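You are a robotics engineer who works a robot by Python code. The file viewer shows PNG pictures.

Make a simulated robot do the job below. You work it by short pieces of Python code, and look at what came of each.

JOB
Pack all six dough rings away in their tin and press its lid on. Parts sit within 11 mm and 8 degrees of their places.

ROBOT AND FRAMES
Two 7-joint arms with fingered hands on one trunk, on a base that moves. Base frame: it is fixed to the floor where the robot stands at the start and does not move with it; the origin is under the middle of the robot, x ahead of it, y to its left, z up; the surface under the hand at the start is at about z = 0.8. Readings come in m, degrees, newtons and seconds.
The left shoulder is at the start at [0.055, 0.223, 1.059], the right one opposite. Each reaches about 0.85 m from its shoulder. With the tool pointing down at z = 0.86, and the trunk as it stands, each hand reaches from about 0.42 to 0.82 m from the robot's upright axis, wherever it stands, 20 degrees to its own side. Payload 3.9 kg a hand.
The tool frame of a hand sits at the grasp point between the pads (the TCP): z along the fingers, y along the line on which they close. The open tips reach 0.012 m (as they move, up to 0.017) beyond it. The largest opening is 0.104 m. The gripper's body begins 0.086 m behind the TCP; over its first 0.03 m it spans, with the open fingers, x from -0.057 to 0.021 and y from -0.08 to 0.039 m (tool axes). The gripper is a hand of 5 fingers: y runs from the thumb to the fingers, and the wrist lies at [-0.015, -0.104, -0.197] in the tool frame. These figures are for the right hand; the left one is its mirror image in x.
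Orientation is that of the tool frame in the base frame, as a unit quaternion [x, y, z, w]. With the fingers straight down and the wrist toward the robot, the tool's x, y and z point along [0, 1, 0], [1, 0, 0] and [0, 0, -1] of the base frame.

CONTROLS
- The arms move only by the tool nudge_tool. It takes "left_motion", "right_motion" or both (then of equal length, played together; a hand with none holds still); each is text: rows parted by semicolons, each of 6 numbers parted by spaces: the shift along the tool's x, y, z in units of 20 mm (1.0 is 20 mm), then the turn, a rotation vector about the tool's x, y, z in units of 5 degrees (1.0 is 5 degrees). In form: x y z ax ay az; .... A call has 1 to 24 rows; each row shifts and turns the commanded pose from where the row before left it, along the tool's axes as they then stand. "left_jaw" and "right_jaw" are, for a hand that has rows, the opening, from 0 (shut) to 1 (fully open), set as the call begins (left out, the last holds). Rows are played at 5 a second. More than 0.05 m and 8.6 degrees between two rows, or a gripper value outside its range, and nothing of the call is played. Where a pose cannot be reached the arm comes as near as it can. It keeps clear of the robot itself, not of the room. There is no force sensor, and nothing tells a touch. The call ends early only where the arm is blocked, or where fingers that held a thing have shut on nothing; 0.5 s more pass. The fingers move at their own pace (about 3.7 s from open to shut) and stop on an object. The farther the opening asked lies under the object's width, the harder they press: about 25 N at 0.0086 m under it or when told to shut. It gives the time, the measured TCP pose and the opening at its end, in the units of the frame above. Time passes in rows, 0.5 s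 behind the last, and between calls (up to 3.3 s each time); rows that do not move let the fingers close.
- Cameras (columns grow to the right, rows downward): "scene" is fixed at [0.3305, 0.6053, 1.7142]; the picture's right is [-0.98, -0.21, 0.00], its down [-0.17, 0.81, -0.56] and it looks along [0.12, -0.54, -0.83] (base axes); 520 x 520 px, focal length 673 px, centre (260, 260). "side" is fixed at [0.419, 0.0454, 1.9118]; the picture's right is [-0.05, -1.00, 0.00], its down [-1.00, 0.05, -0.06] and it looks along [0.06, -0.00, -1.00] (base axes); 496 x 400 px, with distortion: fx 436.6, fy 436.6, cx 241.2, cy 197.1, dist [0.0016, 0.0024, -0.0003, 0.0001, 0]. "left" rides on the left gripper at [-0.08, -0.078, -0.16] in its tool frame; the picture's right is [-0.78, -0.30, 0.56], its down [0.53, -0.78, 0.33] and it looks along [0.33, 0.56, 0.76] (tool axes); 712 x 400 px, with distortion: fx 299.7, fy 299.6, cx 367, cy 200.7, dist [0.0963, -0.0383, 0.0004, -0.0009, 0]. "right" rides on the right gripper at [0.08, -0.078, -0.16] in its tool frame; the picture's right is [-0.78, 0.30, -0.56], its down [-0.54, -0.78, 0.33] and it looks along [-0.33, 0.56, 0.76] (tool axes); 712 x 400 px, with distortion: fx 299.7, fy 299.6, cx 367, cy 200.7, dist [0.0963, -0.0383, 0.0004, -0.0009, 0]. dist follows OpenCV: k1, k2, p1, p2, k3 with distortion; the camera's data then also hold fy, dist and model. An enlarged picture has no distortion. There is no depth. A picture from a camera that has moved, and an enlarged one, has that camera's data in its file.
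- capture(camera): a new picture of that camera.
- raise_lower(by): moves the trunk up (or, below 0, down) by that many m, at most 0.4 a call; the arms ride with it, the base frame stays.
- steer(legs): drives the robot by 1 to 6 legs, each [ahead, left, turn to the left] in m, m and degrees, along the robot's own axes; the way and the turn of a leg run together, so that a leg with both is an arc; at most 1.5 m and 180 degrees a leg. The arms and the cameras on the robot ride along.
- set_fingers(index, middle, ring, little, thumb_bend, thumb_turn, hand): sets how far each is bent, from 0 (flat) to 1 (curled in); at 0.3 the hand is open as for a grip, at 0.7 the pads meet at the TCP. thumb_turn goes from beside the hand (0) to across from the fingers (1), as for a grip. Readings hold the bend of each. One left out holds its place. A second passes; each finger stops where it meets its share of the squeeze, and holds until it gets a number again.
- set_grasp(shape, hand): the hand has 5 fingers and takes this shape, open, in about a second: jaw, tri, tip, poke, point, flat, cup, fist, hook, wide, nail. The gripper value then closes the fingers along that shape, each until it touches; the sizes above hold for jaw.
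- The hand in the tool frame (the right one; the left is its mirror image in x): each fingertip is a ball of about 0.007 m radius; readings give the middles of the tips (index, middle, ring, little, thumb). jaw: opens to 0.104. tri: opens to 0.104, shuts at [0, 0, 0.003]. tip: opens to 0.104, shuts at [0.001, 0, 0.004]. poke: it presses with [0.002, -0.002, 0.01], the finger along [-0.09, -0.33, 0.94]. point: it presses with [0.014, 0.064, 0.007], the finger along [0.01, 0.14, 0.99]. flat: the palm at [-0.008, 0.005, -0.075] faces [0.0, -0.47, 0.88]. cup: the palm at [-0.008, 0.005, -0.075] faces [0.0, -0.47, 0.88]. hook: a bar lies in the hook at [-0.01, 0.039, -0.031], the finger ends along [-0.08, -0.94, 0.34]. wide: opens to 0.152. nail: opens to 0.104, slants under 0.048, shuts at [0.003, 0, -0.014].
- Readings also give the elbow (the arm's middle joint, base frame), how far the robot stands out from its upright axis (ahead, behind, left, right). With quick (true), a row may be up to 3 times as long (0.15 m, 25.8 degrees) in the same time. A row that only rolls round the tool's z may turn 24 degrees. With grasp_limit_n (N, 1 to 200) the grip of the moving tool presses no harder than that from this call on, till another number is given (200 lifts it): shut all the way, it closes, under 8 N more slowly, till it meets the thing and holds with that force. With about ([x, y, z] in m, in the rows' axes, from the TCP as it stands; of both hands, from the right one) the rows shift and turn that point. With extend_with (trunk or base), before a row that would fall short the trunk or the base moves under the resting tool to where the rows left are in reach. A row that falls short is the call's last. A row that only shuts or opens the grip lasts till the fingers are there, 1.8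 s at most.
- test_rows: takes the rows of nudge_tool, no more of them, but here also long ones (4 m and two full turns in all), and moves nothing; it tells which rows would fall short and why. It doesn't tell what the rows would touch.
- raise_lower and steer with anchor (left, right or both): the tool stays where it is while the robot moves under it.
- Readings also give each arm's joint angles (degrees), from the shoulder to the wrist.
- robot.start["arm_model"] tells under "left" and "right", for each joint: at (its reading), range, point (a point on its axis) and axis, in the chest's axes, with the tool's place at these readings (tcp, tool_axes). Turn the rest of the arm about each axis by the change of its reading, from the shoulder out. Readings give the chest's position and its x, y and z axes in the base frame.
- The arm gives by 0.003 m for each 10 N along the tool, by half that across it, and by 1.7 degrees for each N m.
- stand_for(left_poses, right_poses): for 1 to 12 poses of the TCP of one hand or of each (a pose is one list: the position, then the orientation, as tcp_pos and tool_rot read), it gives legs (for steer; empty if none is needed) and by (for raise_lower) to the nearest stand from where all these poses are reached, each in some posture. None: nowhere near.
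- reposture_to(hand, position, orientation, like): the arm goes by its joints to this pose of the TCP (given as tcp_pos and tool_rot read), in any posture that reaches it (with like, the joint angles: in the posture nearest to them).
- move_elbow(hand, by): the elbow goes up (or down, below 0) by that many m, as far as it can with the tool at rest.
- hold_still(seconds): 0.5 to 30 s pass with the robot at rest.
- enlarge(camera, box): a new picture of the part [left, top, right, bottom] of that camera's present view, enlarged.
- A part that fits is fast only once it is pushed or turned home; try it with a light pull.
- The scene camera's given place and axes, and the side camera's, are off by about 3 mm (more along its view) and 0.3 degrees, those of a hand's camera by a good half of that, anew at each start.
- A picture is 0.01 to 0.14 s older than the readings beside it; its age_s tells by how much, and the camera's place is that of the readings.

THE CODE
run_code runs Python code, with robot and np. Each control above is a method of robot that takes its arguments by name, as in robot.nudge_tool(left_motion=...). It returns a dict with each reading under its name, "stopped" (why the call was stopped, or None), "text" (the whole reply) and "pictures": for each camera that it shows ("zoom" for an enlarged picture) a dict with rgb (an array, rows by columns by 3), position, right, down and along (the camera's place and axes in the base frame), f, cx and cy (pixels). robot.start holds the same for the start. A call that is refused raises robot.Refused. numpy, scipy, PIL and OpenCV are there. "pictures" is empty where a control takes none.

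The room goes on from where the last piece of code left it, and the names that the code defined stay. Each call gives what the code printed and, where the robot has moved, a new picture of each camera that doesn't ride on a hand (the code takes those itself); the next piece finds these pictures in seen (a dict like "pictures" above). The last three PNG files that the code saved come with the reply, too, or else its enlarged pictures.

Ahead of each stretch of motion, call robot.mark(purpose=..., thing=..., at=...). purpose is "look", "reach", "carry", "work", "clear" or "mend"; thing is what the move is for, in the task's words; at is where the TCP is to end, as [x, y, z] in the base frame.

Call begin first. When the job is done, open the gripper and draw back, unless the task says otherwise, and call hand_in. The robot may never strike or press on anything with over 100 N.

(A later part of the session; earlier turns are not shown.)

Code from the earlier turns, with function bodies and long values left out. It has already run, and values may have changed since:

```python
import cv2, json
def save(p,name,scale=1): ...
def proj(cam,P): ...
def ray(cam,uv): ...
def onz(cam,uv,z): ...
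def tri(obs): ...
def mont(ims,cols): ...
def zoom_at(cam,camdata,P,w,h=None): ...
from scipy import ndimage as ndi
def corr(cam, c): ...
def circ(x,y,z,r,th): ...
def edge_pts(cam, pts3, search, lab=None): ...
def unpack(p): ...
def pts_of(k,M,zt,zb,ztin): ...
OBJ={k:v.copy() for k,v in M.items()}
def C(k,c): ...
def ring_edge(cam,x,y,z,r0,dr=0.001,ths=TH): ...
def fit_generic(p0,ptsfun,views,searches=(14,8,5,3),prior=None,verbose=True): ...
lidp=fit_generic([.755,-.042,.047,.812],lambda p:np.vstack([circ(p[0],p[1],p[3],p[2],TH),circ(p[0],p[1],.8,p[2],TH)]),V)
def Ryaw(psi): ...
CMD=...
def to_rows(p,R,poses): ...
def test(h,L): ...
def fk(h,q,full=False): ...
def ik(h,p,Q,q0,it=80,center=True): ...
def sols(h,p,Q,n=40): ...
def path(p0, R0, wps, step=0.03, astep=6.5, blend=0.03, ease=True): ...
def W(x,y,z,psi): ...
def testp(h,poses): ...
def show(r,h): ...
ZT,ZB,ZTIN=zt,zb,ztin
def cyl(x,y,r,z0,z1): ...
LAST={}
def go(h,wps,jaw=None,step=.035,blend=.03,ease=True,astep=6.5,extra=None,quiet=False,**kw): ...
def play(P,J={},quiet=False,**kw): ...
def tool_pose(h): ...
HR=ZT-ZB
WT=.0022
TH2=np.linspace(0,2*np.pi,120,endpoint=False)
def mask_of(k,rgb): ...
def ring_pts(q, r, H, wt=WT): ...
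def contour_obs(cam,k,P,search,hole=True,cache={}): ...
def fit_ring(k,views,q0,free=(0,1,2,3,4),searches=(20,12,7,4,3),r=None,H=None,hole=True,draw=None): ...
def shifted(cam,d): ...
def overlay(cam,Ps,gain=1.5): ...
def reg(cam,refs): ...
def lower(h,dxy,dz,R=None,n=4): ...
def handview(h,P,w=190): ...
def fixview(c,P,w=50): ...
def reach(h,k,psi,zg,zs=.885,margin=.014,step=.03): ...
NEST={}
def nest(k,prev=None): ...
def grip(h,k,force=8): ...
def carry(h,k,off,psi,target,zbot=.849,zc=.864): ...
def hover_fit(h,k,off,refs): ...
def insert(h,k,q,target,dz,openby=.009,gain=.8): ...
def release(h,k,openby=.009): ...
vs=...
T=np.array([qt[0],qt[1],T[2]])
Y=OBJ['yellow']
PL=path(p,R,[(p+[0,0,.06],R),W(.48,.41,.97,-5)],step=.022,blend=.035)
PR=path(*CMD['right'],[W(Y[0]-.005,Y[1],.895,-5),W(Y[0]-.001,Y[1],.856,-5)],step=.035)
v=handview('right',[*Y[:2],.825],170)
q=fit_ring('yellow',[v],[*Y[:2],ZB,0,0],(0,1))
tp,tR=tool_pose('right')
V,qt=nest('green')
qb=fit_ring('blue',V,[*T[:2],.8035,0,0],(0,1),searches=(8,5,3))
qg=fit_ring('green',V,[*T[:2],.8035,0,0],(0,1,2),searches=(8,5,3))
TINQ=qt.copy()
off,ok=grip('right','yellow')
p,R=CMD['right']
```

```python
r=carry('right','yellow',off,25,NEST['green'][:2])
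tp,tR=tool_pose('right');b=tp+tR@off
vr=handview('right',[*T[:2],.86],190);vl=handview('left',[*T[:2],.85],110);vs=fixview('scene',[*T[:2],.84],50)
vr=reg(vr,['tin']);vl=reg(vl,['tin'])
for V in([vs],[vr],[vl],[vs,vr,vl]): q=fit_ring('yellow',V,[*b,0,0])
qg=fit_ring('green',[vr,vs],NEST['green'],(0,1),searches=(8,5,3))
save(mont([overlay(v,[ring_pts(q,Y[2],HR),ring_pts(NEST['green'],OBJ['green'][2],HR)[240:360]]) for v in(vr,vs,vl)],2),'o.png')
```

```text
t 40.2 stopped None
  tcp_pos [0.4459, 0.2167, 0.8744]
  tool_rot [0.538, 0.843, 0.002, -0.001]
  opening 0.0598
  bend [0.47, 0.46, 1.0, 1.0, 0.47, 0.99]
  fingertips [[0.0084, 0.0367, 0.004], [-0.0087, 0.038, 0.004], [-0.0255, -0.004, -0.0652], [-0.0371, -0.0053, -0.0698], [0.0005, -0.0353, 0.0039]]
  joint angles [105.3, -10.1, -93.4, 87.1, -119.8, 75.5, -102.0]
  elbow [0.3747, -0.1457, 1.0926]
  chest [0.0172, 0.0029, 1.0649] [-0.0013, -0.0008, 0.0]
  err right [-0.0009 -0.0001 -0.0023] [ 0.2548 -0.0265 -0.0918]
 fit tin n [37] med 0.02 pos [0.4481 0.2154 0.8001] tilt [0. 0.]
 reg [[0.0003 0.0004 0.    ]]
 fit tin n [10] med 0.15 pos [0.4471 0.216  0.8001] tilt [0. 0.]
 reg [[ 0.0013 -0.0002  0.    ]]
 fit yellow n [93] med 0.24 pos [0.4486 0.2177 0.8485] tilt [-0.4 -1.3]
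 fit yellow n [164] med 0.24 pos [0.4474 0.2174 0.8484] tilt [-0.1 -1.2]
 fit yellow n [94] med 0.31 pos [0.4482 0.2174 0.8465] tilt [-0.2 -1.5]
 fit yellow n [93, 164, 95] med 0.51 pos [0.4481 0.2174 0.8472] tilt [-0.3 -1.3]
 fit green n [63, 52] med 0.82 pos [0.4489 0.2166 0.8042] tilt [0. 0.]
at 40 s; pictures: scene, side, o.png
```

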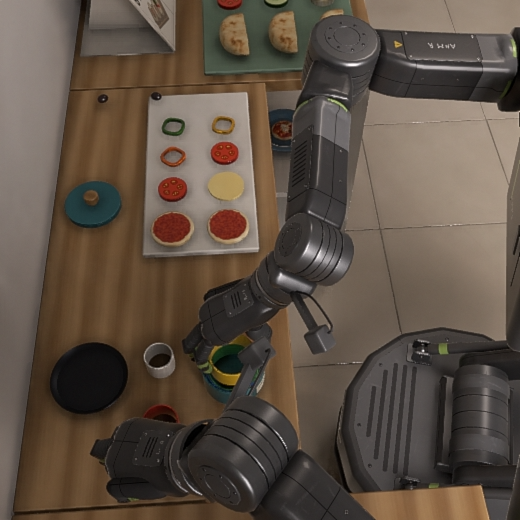

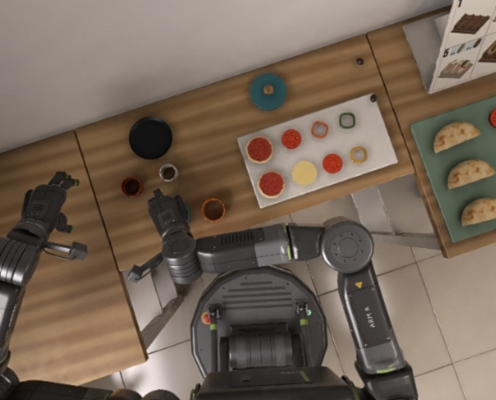

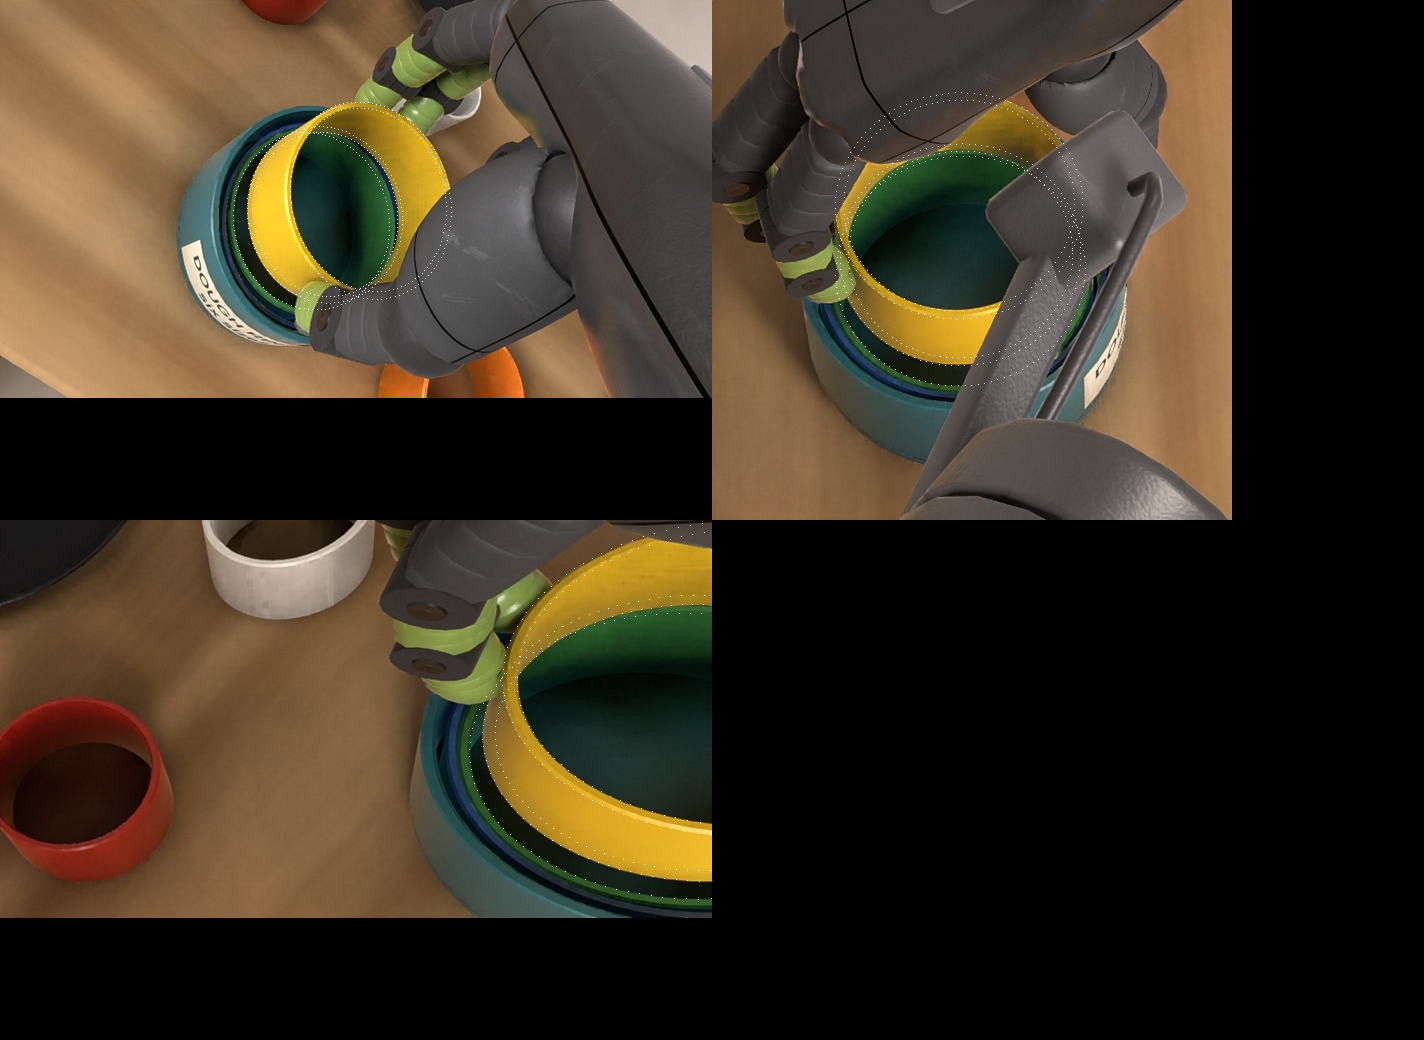

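```python
r=lower('right',(.0005,-.0008),.018);print(r['right_tcp_pos'],r['right_fingertips'])
vr=handview('right',[*T[:2],.845],150);vl=handview('left',[*T[:2],.85],110);vs=fixview('scene',[*T[:2],.84],50)
q1=fit_ring('yellow',[vs,reg(vr,['tin'])],[.4488,.2166,.829,q[3],q[4]],searches=(10,6,3))
```

```text
err right [ 0.0001  0.0001 -0.    ] [ 0.3515 -0.0881 -0.0918]
[0.4474, 0.2161, 0.8587] [[0.0084, 0.0367, 0.004], [-0.0087, 0.038, 0.004], [-0.0255, -0.004, -0.0652], [-0.0371, -0.0053, -0.0698], [0.0005, -0.0353, 0.0039]]
 fit tin n [45] med 0.01 pos [0.4493 0.2156 0.8001] tilt [0. 0.]
 reg [[-0.0009  0.0002  0.    ]]
 fit yellow n [56, 154] med 0.30 pos [0.4487 0.2166 0.831 ] tilt [-0.4 -1.6]
at 41 s; pictures: scene, side, 140_zoom.png, 142_zoom.png, 143_zoom.png
```

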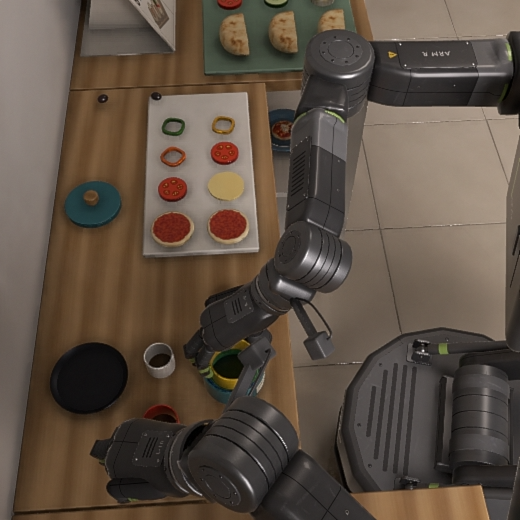

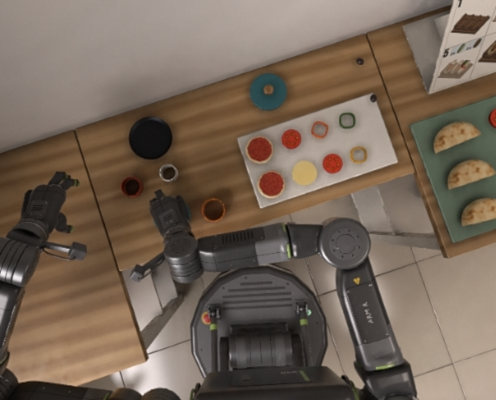

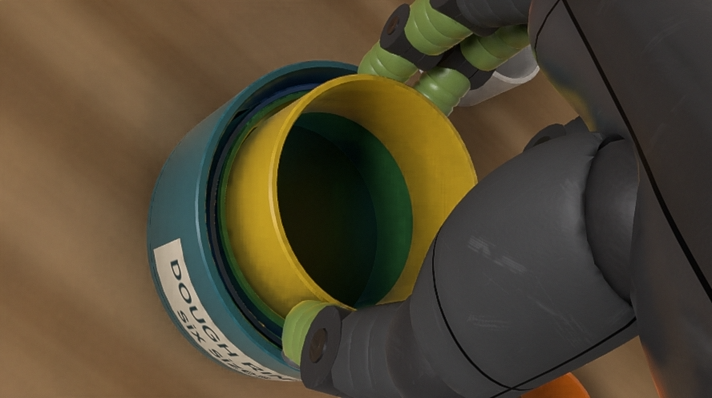

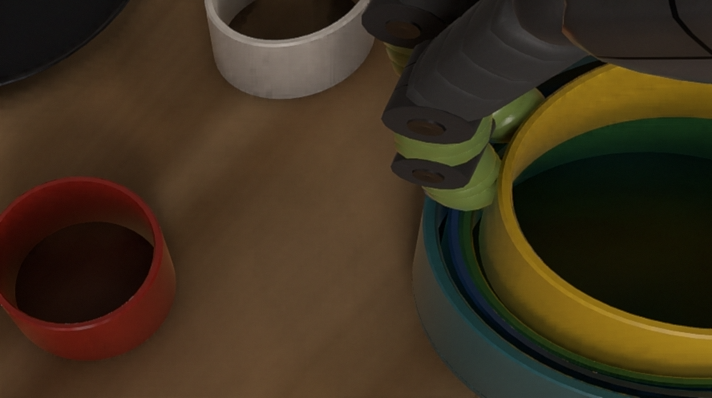

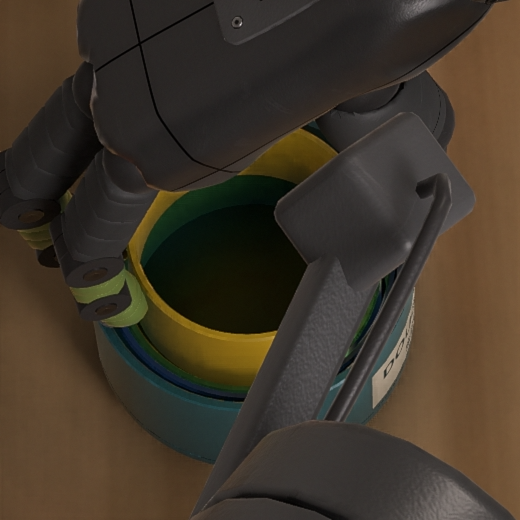

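```python
vs,vh=release('right','yellow',.006)
print(LAST['r']['right_fingertips'],LAST['r']['right_opening'])
qt=fit_ring('tin',[vs],TINQ,(0,1),H=ZTIN-ZB,hole=False)
qy=fit_ring('yellow',[vs,reg(vh,['tin'])],[.4488,.2166,.804,0,0],searches=(10,6,3))
```

```text
err right [ 0.0003 -0.     -0.0001] [ 0.1932 -0.1231 -0.1883]
[[0.0086, 0.0421, 0.0041], [-0.0079, 0.0424, 0.0046], [-0.0247, -0.0065, -0.056], [-0.0365, -0.0086, -0.0627], [0.0, -0.0427, 0.0037]] 0.0723
 fit tin n [12] med 0.86 pos [0.4513 0.2153 0.8001] tilt [0. 0.]
 fit tin n [61] med 0.19 pos [0.4493 0.2156 0.8001] tilt [0. 0.]
 reg [[-0.0009  0.0002  0.    ]]
 fit yellow n [61, 143] med 0.43 pos [0.4476 0.2172 0.8041] tilt [-0.  -0.2]
at 43 s; pictures: scene, side, 146_zoom.png, 148_zoom.png
```

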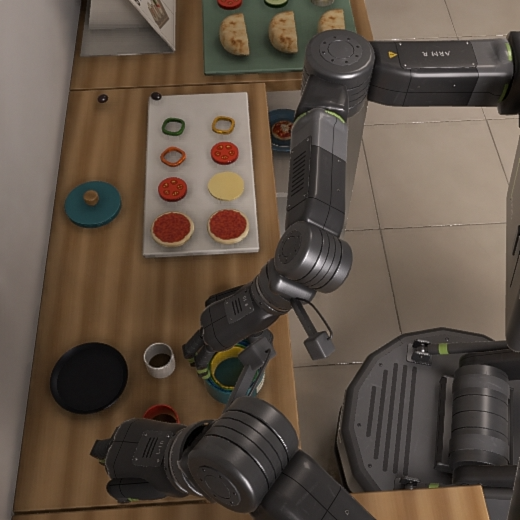

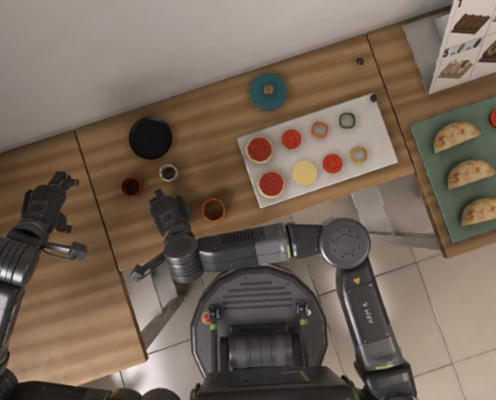

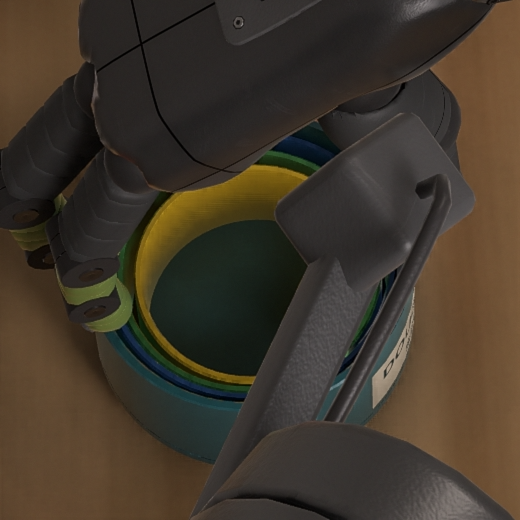

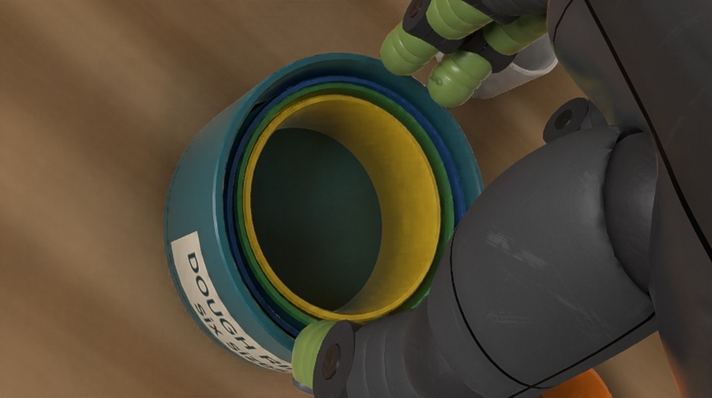

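```python
NEST['yellow']=qy
q=reach('right','orange',25,.8295,zs=.878,step=.025)
V,qt=nest('yellow')
qy=fit_ring('yellow',V,qy,(0,1),searches=(8,5,3))
```

```text
t 45.2 stopped None
  tcp_pos [0.457, 0.1115, 0.8298]
  tool_rot [0.537, 0.844, 0.001, -0.001]
  opening 0.0723
  bend [0.43, 0.43, 0.95, 0.96, 0.42, 0.99]
  fingertips [[0.0086, 0.0421, 0.0041], [-0.0079, 0.0424, 0.0046], [-0.0247, -0.0065, -0.056], [-0.037, -0.0085, -0.0621], [0.0, -0.0427, 0.0037]]
  joint angles [98.8, 8.2, -95.5, 104.8, -128.1, 74.6, -101.4]
  elbow [0.3827, -0.2518, 1.0564]
  chest [0.0173, 0.0025, 1.0645] [-0.0013, -0.0008, 0.0]
  err right [-0.0016 -0.001   0.0003] [0.1582 0.0351 0.0664]
 fit orange n [171] med 0.27 pos [0.4589 0.1113 0.8001] tilt [0. 0.]
ring top in tool [-0.001   0.0016 -0.0012]
 fit tin n [57, 85] med 0.23 pos [0.4484 0.2158 0.8001] tilt [0. 0.]
 fit yellow n [74, 170] med 0.46 pos [0.4475 0.2174 0.8041] tilt [-0.  -0.2]
at 45 s; pictures: scene, side, 152_zoom.png, 153_zoom.png, 154_zoom.png
```

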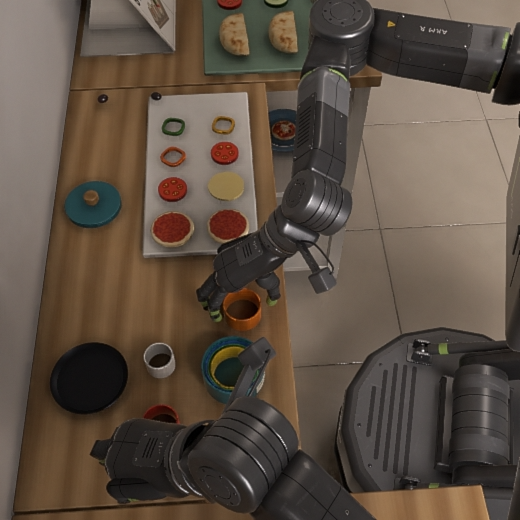

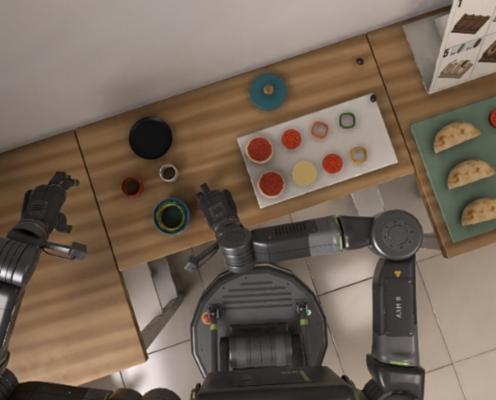

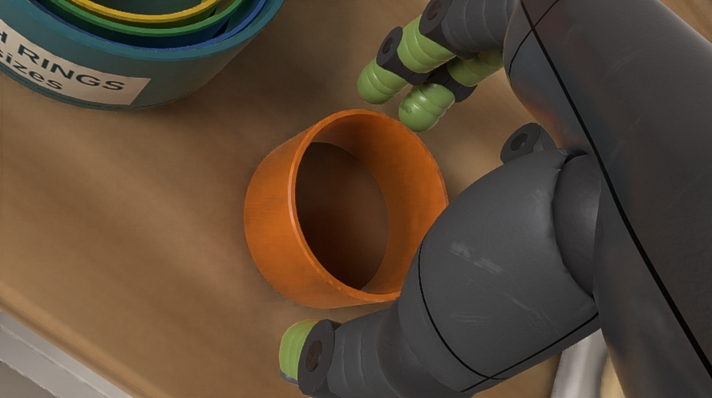

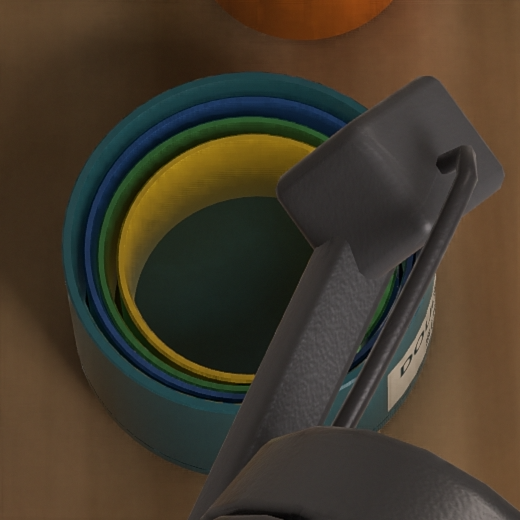

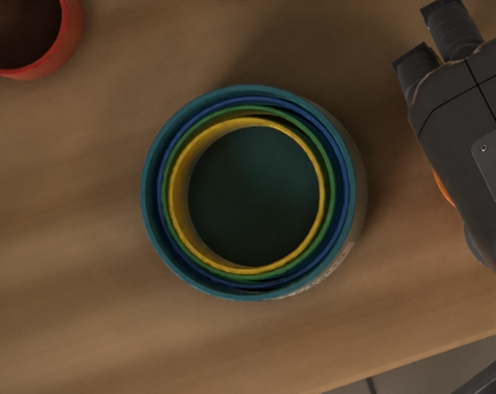

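```python
NEST['yellow']=qy;TINQ=qt.copy()
off,ok=grip('right','orange');print(ok)
if ok:
    r=carry('right','orange',off,25,NEST['yellow'][:2],zc=.86)
    tp,tR=tool_pose('right');b=tp+tR@off
    vr=handview('right',[*T[:2],.86],170);vs=fixview('scene',[*T[:2],.84],50)
    vr=reg(vr,['tin'])
    for V in([vs],[vr],[vs,vr]): q=fit_ring('orange',V,[*b,0,0])
    save(mont([overlay(v,[ring_pts(q,OBJ['orange'][2],HR),ring_pts(NEST['yellow'],OBJ['yellow'][2],HR)[240:360]]) for v in(vr,vs)],2),'o.png')
```

```text
t 47.2 stopped None
  tcp_pos [0.4571, 0.1115, 0.8299]
  tool_rot [0.538, 0.843, 0.003, 0.0]
  opening 0.0494
  bend [0.53, 0.53, 0.99, 1.0, 0.49, 1.0]
  fingertips [[0.0088, 0.0289, 0.0035], [-0.009, 0.0292, 0.0044], [-0.0257, -0.0077, -0.0615], [-0.0362, -0.0084, -0.0668], [-0.0005, -0.0364, 0.0034]]
  joint angles [98.8, 8.2, -95.5, 104.8, -128.1, 74.6, -101.4]
  elbow [0.3827, -0.2518, 1.0564]
  chest [0.0173, 0.0025, 1.0645] [-0.0013, -0.0008, 0.0]
  err right [-0.0015 -0.001   0.0004] [ 0.2899 -0.1847 -0.0918]
 fit orange n [161] med 0.47 pos [0.4543 0.1101 0.8001] tilt [1.  0.2]
ring bottom in tool [-0.0002 -0.0033  0.0298]
False
at 47 s; pictures: scene, side, 158_zoom.png
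```

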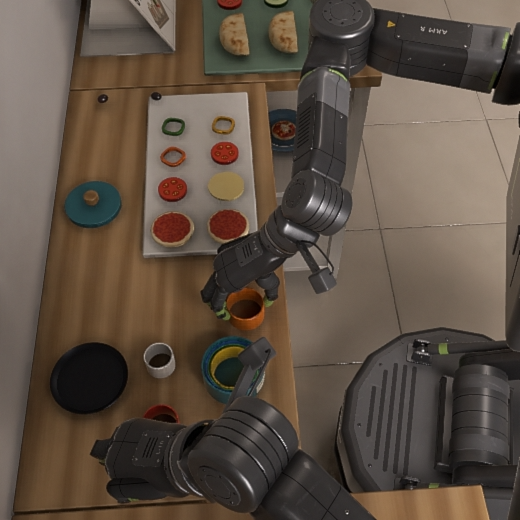

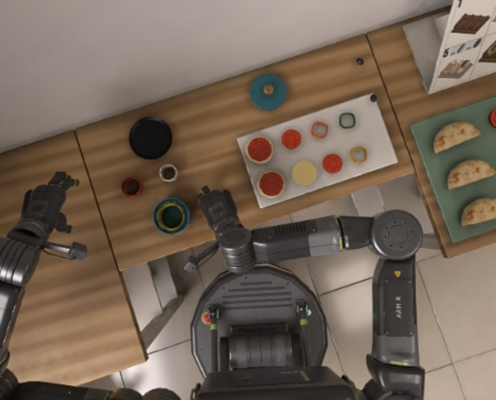

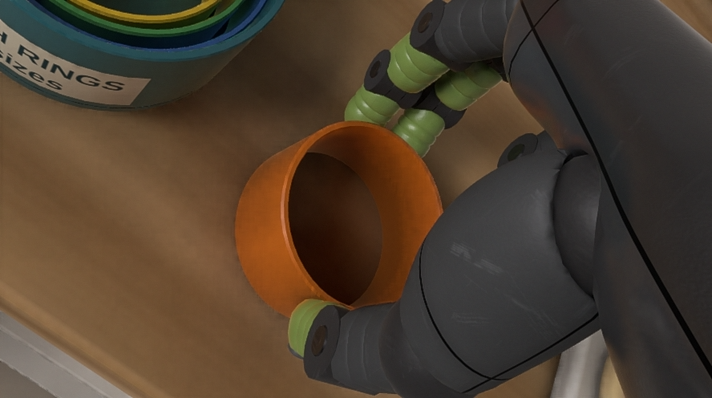

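```python
r=carry('right','orange',off,25,NEST['yellow'][:2],zc=.86)
tp,tR=tool_pose('right');b=tp+tR@off
vr=handview('right',[*T[:2],.86],170);vs=fixview('scene',[*T[:2],.84],50)
vr=reg(vr,['tin'])
for V in([vs],[vr],[vs,vr]): q=fit_ring('orange',V,[*b,0,0])
save(mont([overlay(v,[ring_pts(q,OBJ['orange'][2],HR),ring_pts(NEST['yellow'],OBJ['yellow'][2],HR)[240:360]]) for v in(vr,vs)],2),'o.png')
```

```text
t 49.3 stopped None
  tcp_pos [0.4505, 0.2169, 0.8769]
  tool_rot [0.538, 0.843, 0.003, 0.0]
  opening 0.049
  bend [0.54, 0.53, 1.0, 1.0, 0.5, 0.99]
  fingertips [[0.0085, 0.0286, 0.0038], [-0.0084, 0.0287, 0.0042], [-0.0251, -0.0048, -0.0645], [-0.0364, -0.0053, -0.0702], [0.0012, -0.037, 0.0023]]
  joint angles [103.2, -10.0, -90.7, 86.2, -121.7, 77.6, -104.3]
  elbow [0.3701, -0.1469, 1.0803]
  chest [0.0165, 0.0038, 1.0639] [-0.0013, -0.0008, 0.0]
  err right [ 0.0001 -0.0021 -0.0019] [ 0.2899 -0.1847 -0.0918]
 fit tin n [46] med 0.23 pos [0.4486 0.216  0.8001] tilt [0. 0.]
 reg [[-0.0003 -0.0001  0.    ]]
 fit orange n [117] med 0.24 pos [0.447  0.2181 0.8496] tilt [1.8 0.9]
 fit orange n [165] med 0.22 pos [0.446  0.2177 0.8513] tilt [2.  1.2]
 fit orange n [119, 166] med 0.50 pos [0.4472 0.2179 0.8493] tilt [1.8 0.8]
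at 49 s; pictures: scene, side, o.png
```

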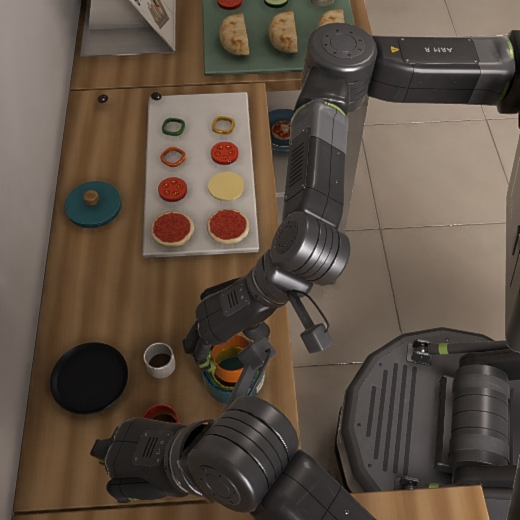

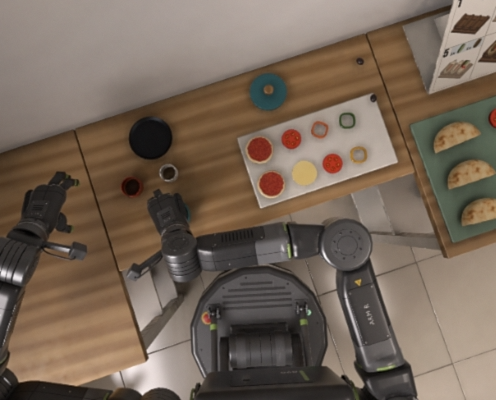

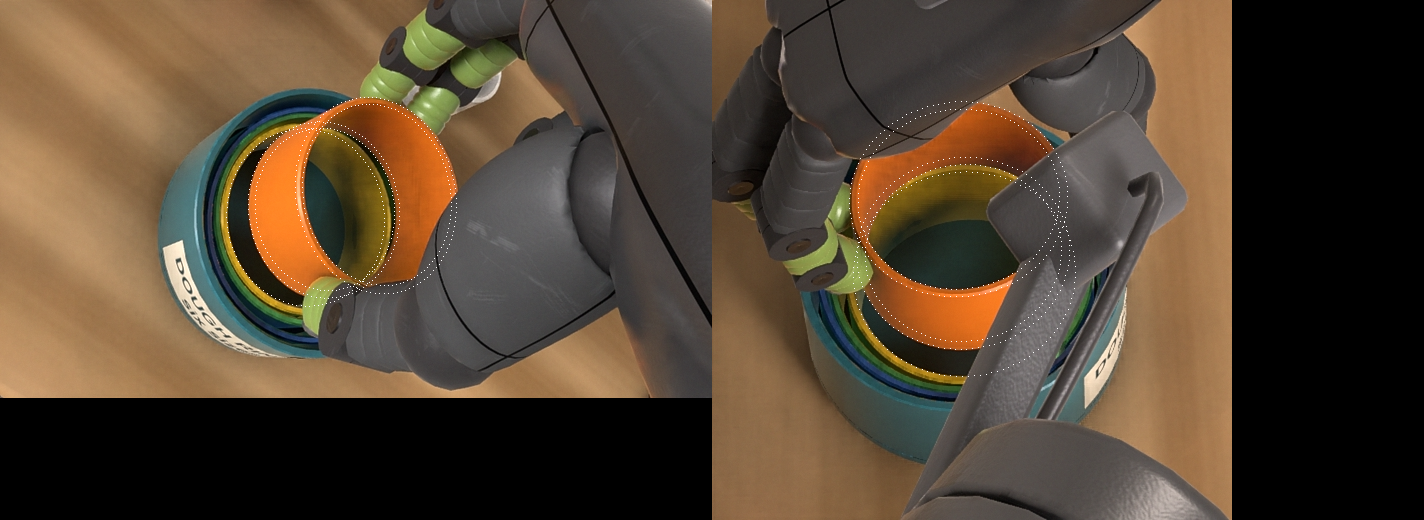

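```python
def insert(h,k,q,target,dz,gain=.8):
    r=lower(h,(np.array(target)-q[:2])*gain,dz);print(r[h+'_tcp_pos'],r[h+'_fingertips'])
    vh=handview(h,[*T[:2],.845],150);vs=fixview('scene',[*T[:2],.84],50)
    q1=fit_ring(k,[vs,reg(vh,['tin'])],[*target,q[2]-dz,q[3],q[4]],searches=(10,6,3))
    ok=q1[2]<.8325 and np.abs(q1[3:]).max()<.06 and np.linalg.norm(q1[:2]-target)<.002
    return q1,ok
q1,ok=insert('right','orange',q,NEST['yellow'][:2],.021)
if ok:
    vs,vh=release('right','orange',.005)
    qo=fit_ring('orange',[vs,reg(vh,['tin'])],[*q1[:2],.804,0,0],searches=(10,6,3))
```

```text
err right [-0.0004 -0.0007 -0.0009] [ 0.1933 -0.1231 -0.0918]
[0.4503, 0.218, 0.8569] [[0.0085, 0.0286, 0.0038], [-0.0084, 0.0287, 0.0042], [-0.0251, -0.0048, -0.0645], [-0.0364, -0.0053, -0.0702], [0.0012, -0.037, 0.0023]]
 fit tin n [49] med 0.26 pos [0.449  0.2143 0.8001] tilt [0. 0.]
 reg [[-0.0006  0.0015  0.    ]]
 fit orange n [93, 131] med 0.69 pos [0.4456 0.2178 0.8298] tilt [1.8 1. ]
at 50 s; pictures: scene, side, 167_zoom.png, 168_zoom.png
```

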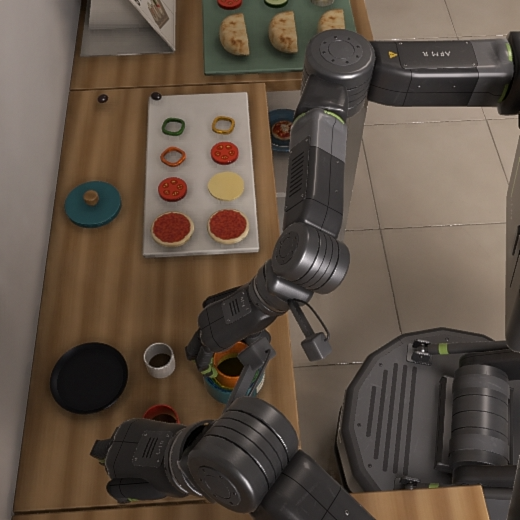

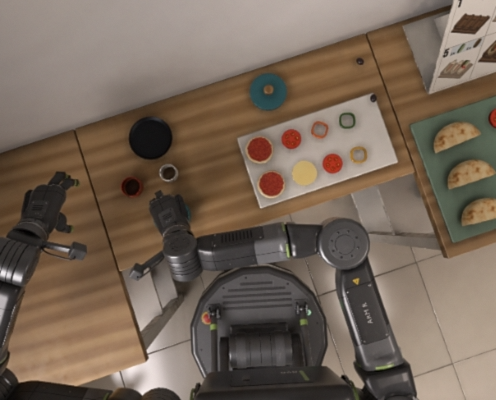

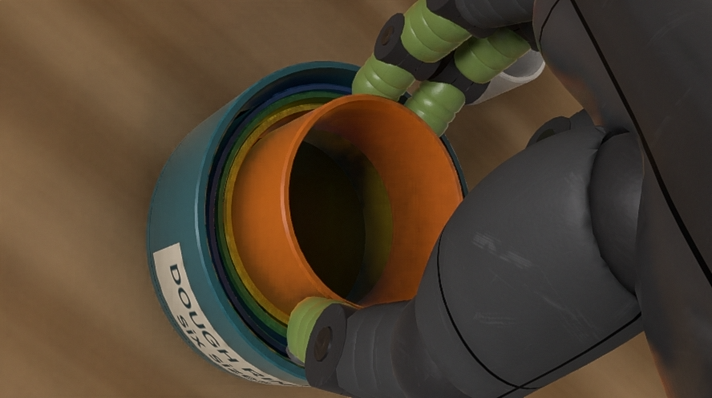

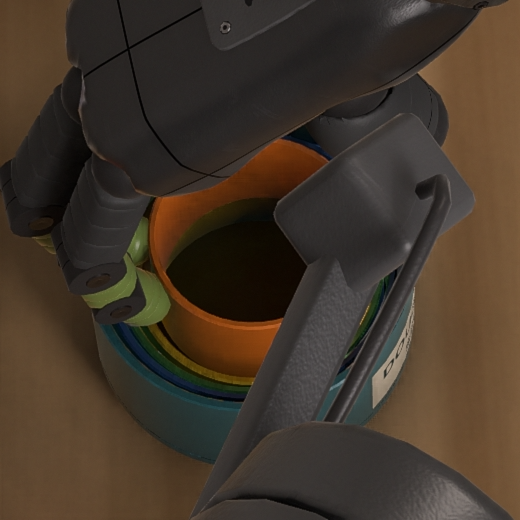

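```python
vs,vh=release('right','orange',.004)
print(LAST['r']['right_fingertips'],LAST['r']['right_opening'])
qo=fit_ring('orange',[vs,reg(vh,['tin'])],[*NEST['yellow'][:2],.804,0,0],searches=(10,6,3))
```

```text
err right [-0.0003 -0.0009 -0.0011] [ 0.2899 -0.1847 -0.0918]
[[0.0077, 0.0374, 0.0043], [-0.0075, 0.037, 0.0042], [-0.0248, -0.0078, -0.0572], [-0.0365, -0.0082, -0.0635], [0.0002, -0.0397, 0.0036]] 0.0615
 fit tin n [57] med 0.25 pos [0.449  0.2143 0.8001] tilt [0. 0.]
 reg [[-0.0006  0.0015  0.    ]]
 fit orange n [74, 124] med 0.62 pos [0.4462 0.2169 0.8043] tilt [-0.4 -0.4]
at 52 s; pictures: scene, side, 171_zoom.png, 173_zoom.png
```

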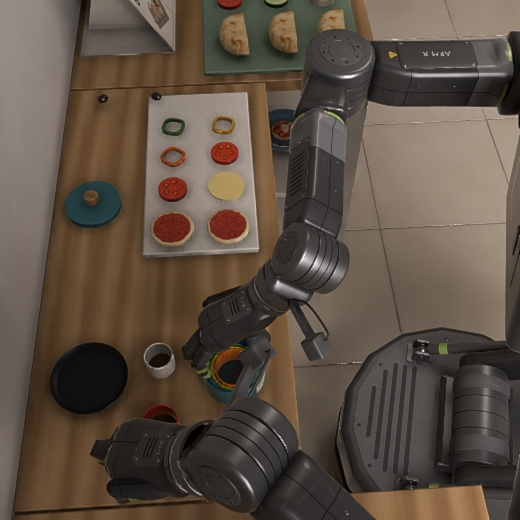

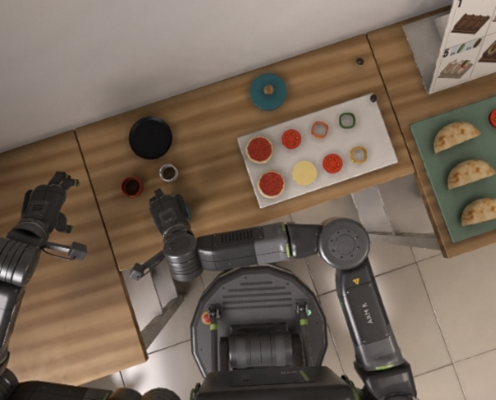

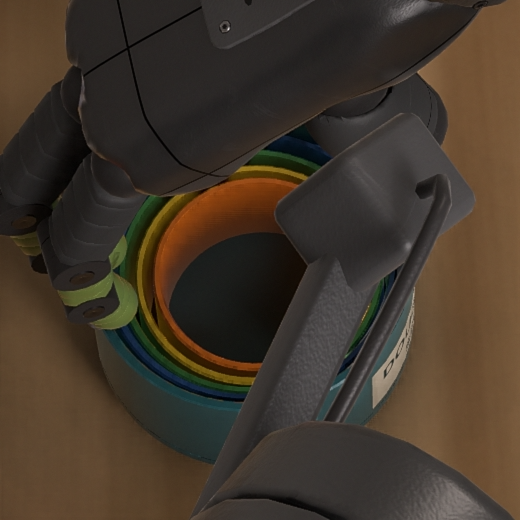

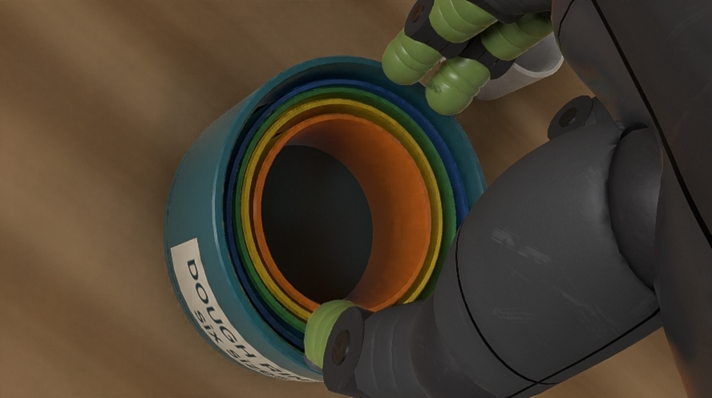

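```python
NEST['orange']=qo
RD=OBJ['red'];LID=lidp[:2].copy()
p,R=CMD['right']
PR=path(p,R,[(p+[0,0,.04],R),W(LID[0]-.012,LID[1],.893,-3),W(LID[0]-.002,LID[1],.862,-3)],step=.035,blend=[.02,.03])
p,R=CMD['left']
PL=[(p,R)]*5+path(p,R,[W(RD[0],RD[1],.885,15),W(RD[0],RD[1],.8295,15)],step=.025)
n=max(len(PL),len(PR));PL+=[PL[-1]]*(n-len(PL));PR+=[PR[-1]]*(n-len(PR))
t=robot.test_rows(left_motion=to_rows(*CMD['left'],PL),right_motion=to_rows(*CMD['right'],PR))['text'];print(n,t)
print(min(np.linalg.norm(a[0]+a[1]@[-.08,-.078,-.16]-b[0]-b[1]@[.08,-.078,-.16]) for a,b in zip(PL,PR)))
if t.startswith('every'):
    robot.mark(purpose='reach',thing='red dough ring (right hand goes on toward the lid)',at=[float(RD[0]),float(RD[1]),.8295])
    r=play({'left':PL,'right':PR},{'left':2*RD[2]+.011,'right':.038})
    v=handview('left',[*RD[:2],.82],150)
    q=fit_ring('red',[v],[*RD[:2],ZB,0,0],(0,1));tp,tR=tool_pose('left');print('ring top in tool',tR.T@(q[:3]+[0,0,HR]-tp))
    V,qt=nest('orange')
    qo=fit_ring('orange',V,[*qo[:2],.8041,0,0],(0,1),searches=(8,5,3))
```

```text
15 every row is in reach
left fingertips at the last pose, as now bent (base frame): [[0.576, 0.318, 0.825], [0.572, 0.335, 0.825], [0.514, 0.336, 0.884], [0.51, 0.348, 0.891], [0.48, 0.301, 0.826]]
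right fingertips at the last pose, as now bent (base frame): [[0.79, -0.036, 0.859], [0.79, -0.052, 0.859], [0.745, -0.067, 0.92], [0.743, -0.079, 0.927], [0.714, -0.04, 0.86]]
0.12161133739497984
t 55.4 stopped None
  tcp_pos [0.5271, 0.315, 0.8288]
  tool_rot [0.609, 0.793, -0.001, 0.002]
  opening 0.0605
  bend [0.46, 0.47, 0.95, 0.96, 0.47, 0.99]
  fingertips [[-0.0093, 0.0379, 0.0035], [0.0095, 0.0382, 0.0039], [0.025, -0.0068, -0.0547], [0.0356, -0.0079, -0.0625], [-0.0001, -0.0383, 0.0037]]
  joint angles [83.2, 65.7, -76.7, 114.6, 50.0, -75.4, 67.0]
  elbow [0.2019, 0.5136, 1.0247]
  chest [0.0185, 0.0014, 1.067] [-0.0013, -0.0008, 0.0]
  err left [-0.0004  0.0009 -0.0007] [-0.2305 -0.1121 -0.0463]
t 55.4 stopped None
  tcp_pos [0.7549, -0.0439, 0.8646]
  tool_rot [0.725, 0.688, 0.0, -0.002]
  opening 0.0378
  bend [0.55, 0.55, 0.95, 0.96, 0.55, 1.0]
  fingertips [[0.0081, 0.0264, 0.0039], [-0.0089, 0.0258, 0.0041], [-0.0251, -0.0071, -0.0547], [-0.037, -0.008, -0.0619], [-0.0005, -0.0276, 0.0036]]
  joint angles [99.4, -0.1, -90.0, 32.8, -113.3, 61.0, -138.0]
  elbow [0.3796, -0.2009, 1.0579]
  chest [0.0185, 0.0014, 1.067] [-0.0013, -0.0008, 0.0]
  err right [ 0.0014 -0.0015  0.0026] [0.1663 0.1578 0.0001]
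 fit red n [143] med 0.26 pos [0.526  0.3137 0.8001] tilt [0. 0.]
ring top in tool [-0.0009 -0.0014 -0.0022]
 fit tin n [13, 65] med 0.17 pos [0.4483 0.2158 0.8001] tilt [0. 0.]
 fit orange n [0, 170] med 1.18 pos [0.4458 0.2194 0.8041] tilt [0. 0.]
at 55 s; pictures: scene, side, 178_zoom.png, 179_zoom.png, 180_zoom.png
```

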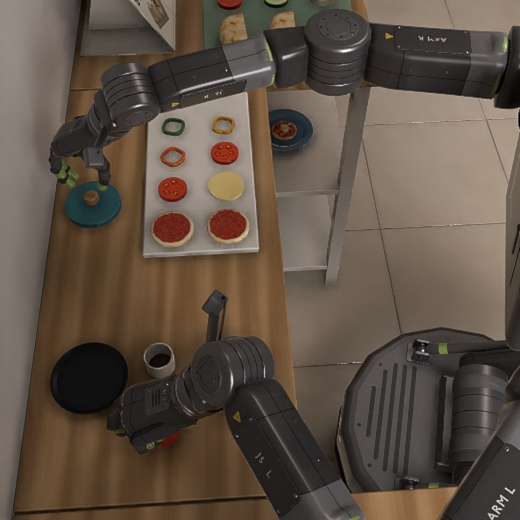

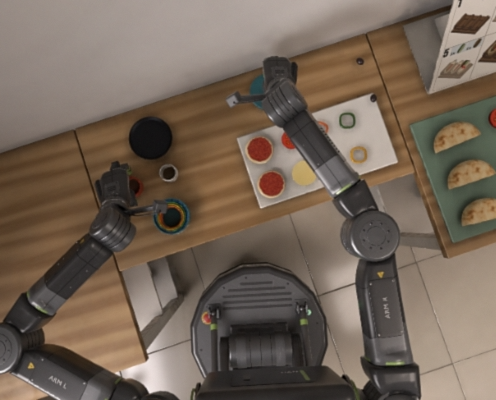

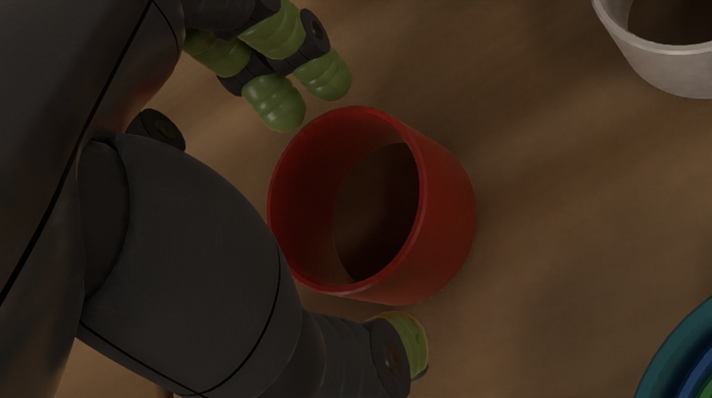

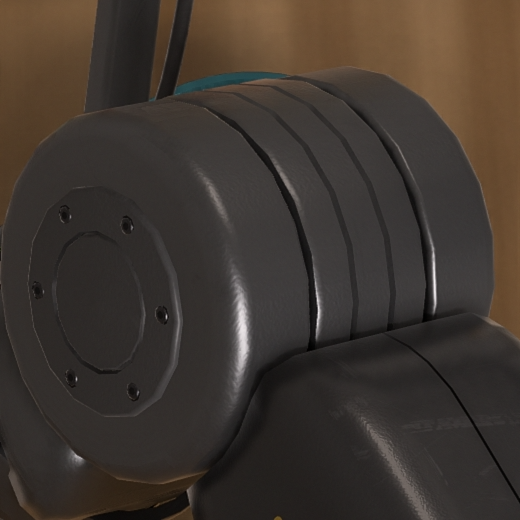

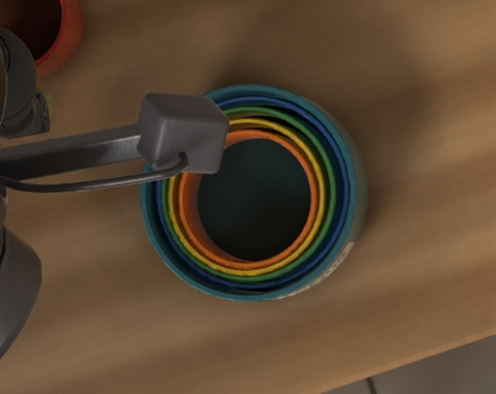

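```python
def rimfit(cam,k,c0,z=.835,rng_=.003):
    lab=cv2.GaussianBlur(cv2.cvtColor(cam['rgb'].astype(np.float32)/255,cv2.COLOR_RGB2LAB),(0,0),0.7);r=OBJ[k][2]
    m=mask_of(k,cam['rgb']).astype(np.float32)
    def samp(im,x,y,rr):
        qq=proj(cam,circ(x,y,z,rr,TH2))-.5
        if im.ndim==2: return ndi.map_coordinates(im,[qq[:,1],qq[:,0]],order=1)
        return np.stack([ndi.map_coordinates(im[...,c],[qq[:,1],qq[:,0]],order=1) for c in range(3)],1)
    best=None
    for dx in np.arange(-rng_,rng_,.0002):
        for dy in np.arange(-rng_,rng_,.0002):
            x,y=c0[0]+dx,c0[1]+dy;w=samp(m,x,y,r-.0011)
            s=(w*(np.sqrt(np.linalg.norm(samp(lab,x,y,r-.0004)-samp(lab,x,y,r+.0004),axis=1))+np.sqrt(np.linalg.norm(samp(lab,x,y,r-WT+.0004)-samp(lab,x,y,r-WT-.0004),axis=1)))).mean()
            if best is None or s>best[0]:best=(s,x,y)
    print(' rim',k,np.round(best,4));return np.array(best[1:])
c=[rimfit(V[1],'orange',(.4465,.2175)),rimfit(vs,'orange',(.4465,.2175))]
rimfit(V[1],'yellow',(.4475,.2175))
NEST['orange']=np.array([*np.mean(c,0),.8041,0,0])
off,ok=grip('left','red')
if LAST['r']['left_opening']>2*RD[2]-.011:
    r=carry('left','red',off,15,NEST['orange'][:2],zc=.861)
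    tp,tR=tool_pose('left');b=tp+tR@off
    vh=handview('left',[*T[:2],.86],170);vs=fixview('scene',[*T[:2],.84],50)
    vh=reg(vh,['tin'])
    for V_ in([vs],[vh],[vs,vh]): q=fit_ring('red',V_,[*b,0,0])
    rimfit(vh,'orange',NEST['orange'][:2])
    save(mont([overlay(v,[ring_pts(q,OBJ['red'][2],HR),ring_pts(NEST['orange'],OBJ['orange'][2],HR)[240:360]]) for v in(vh,vs)],2),'o.png')
```

```text
rim orange [7.9675 0.4459 0.2173]
 rim orange [4.487  0.4459 0.2171]
 rim yellow [8.5735 0.4467 0.2175]
t 57.2 stopped None
  tcp_pos [0.5272, 0.3151, 0.8292]
  tool_rot [0.609, 0.793, -0.001, 0.002]
  opening 0.0418
  bend [0.54, 0.55, 0.99, 1.0, 0.54, 1.0]
  fingertips [[-0.0101, 0.0276, 0.0038], [0.0088, 0.0264, 0.0043], [0.0243, -0.0067, -0.0619], [0.0362, -0.0086, -0.0671], [-0.0006, -0.0313, 0.0031]]
  joint angles [83.3, 65.7, -76.7, 114.6, 50.0, -75.5, 67.0]
  elbow [0.2018, 0.5153, 1.0235]
  chest [0.0185, 0.0013, 1.0669] [-0.0013, -0.0008, 0.0]
  err left [-0.0003  0.001  -0.0003] [-0.2305 -0.1121 -0.0463]
 fit red n [132] med 0.26 pos [0.5246 0.3142 0.8001] tilt [0.8 0.5]
ring bottom in tool [-0.0001 -0.0028  0.0291]
t 59.7 stopped None
  tcp_pos [0.4465, 0.2178, 0.8771]
  tool_rot [0.609, 0.793, 0.0, 0.001]
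  opening 0.0426
  bend [0.54, 0.55, 1.0, 1.0, 0.53, 1.0]
  fingertips [[-0.0101, 0.0276, 0.0038], [0.0088, 0.0264, 0.0043], [0.025, -0.0041, -0.0651], [0.037, -0.0057, -0.0712], [-0.0003, -0.0306, 0.0028]]
  joint angles [88.9, 57.5, -74.7, 133.8, 53.3, -97.1, 85.3]
  elbow [0.2456, 0.4918, 1.0312]
  chest [0.0183, 0.0016, 1.0635] [-0.0013, -0.0008, 0.0]
  err left [-0.002  -0.0002 -0.001 ] [-0.0698 -0.0909 -0.0463]
 fit tin n [31] med 0.12 pos [0.4471 0.216  0.8001] tilt [0. 0.]
 reg [[ 0.0013 -0.0001  0.    ]]
 fit red n [60] med 0.47 pos [0.4472 0.2065 0.8237] tilt [-2.9  2.8]
 fit red n [169] med 0.28 pos [0.4443 0.2159 0.8486] tilt [0. 1.]
 fit red n [52, 165] med 0.59 pos [0.4449 0.2168 0.8471] tilt [0.3 0.9]
 rim orange [5.5329 0.4457 0.2174]
at 60 s; pictures: scene, side, o.png
```

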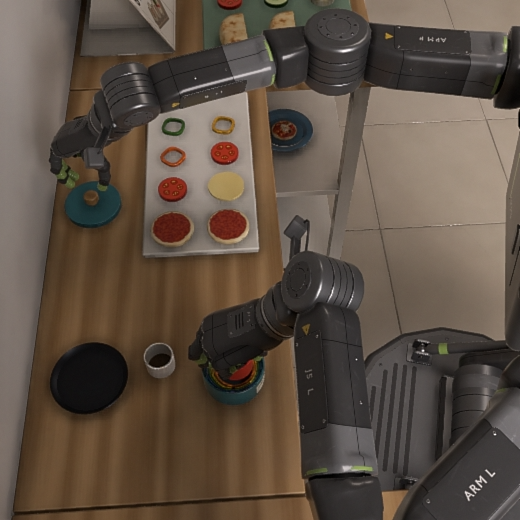

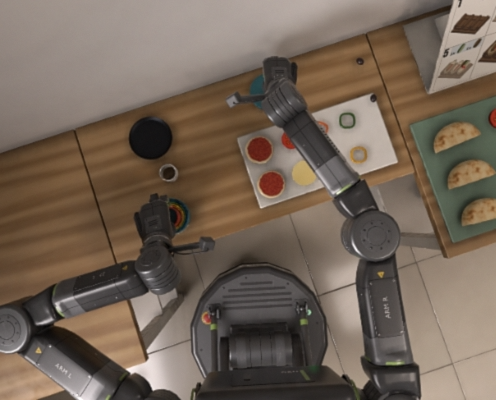

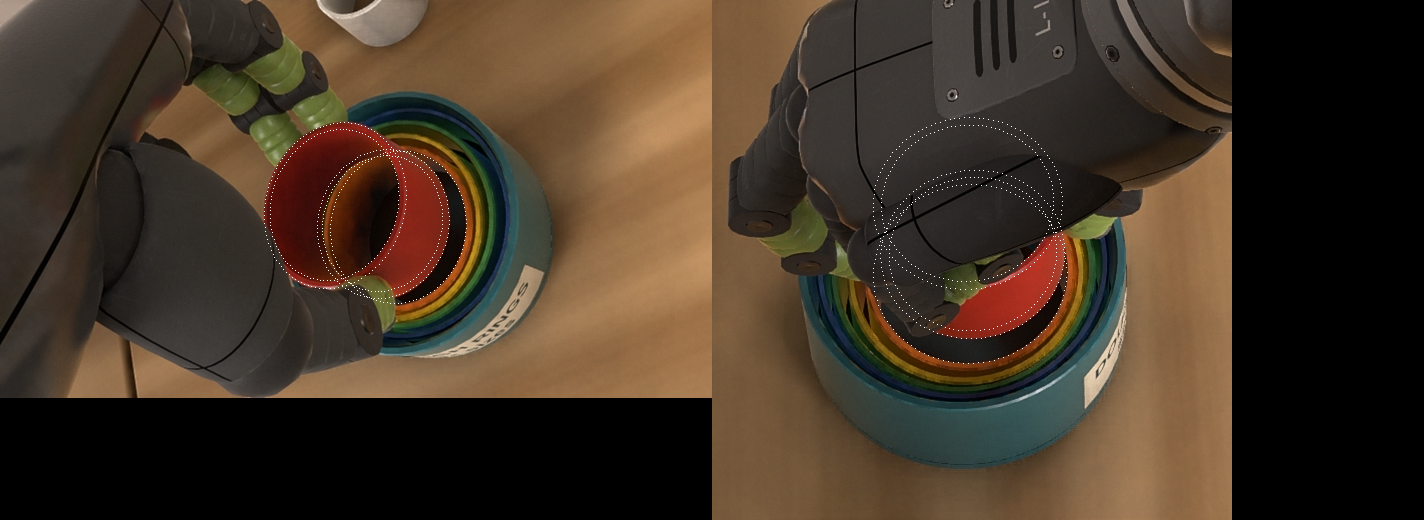

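```python
q1,ok=insert('left','red',q,np.array([.4458,.2173]),.023,gain=.65)
if ok:
    vs,vh=release('left','red',.003)
    print(LAST['r']['left_fingertips'],LAST['r']['left_opening'])
    vh=reg(vh,['tin'])
    qr=fit_ring('red',[vs,vh],[*q1[:2],.804,0,0],searches=(10,6,3));rimfit(vh,'red',q1[:2])
```

```text
err left [-0.0005 -0.0008 -0.0003] [-0.1607 -0.0212 -0.0463]
[0.4486, 0.2175, 0.8548] [[-0.0101, 0.0276, 0.0038], [0.0088, 0.0264, 0.0043], [0.025, -0.0041, -0.0651], [0.037, -0.0057, -0.0712], [-0.0003, -0.0306, 0.0028]]
 fit tin n [41] med 0.21 pos [0.4469 0.2156 0.8001] tilt [0. 0.]
 reg [[0.0015 0.0003 0.    ]]
 fit red n [31, 93] med 0.27 pos [0.4458 0.216  0.8279] tilt [1.  0.7]
  err left [-0.0003 -0.      0.0013] [-0.2305 -0.1121 -0.0463]
[[-0.0094, 0.0335, 0.0037], [0.009, 0.0334, 0.0039], [0.0254, -0.0062, -0.0582], [0.0355, -0.0087, -0.0642], [-0.0001, -0.0341, 0.0032]] 0.0524
 fit tin n [39] med 0.35 pos [0.447  0.2157 0.8001] tilt [0. 0.]
 reg [[0.0014 0.0001 0.    ]]
 fit red n [31, 116] med 0.38 pos [0.4444 0.2187 0.8044] tilt [0.5 0.8]
 rim red [5.6192 0.4446 0.2184]
at 62 s; pictures: scene, side, 193_zoom.png, 195_zoom.png, 197_zoom.png
```

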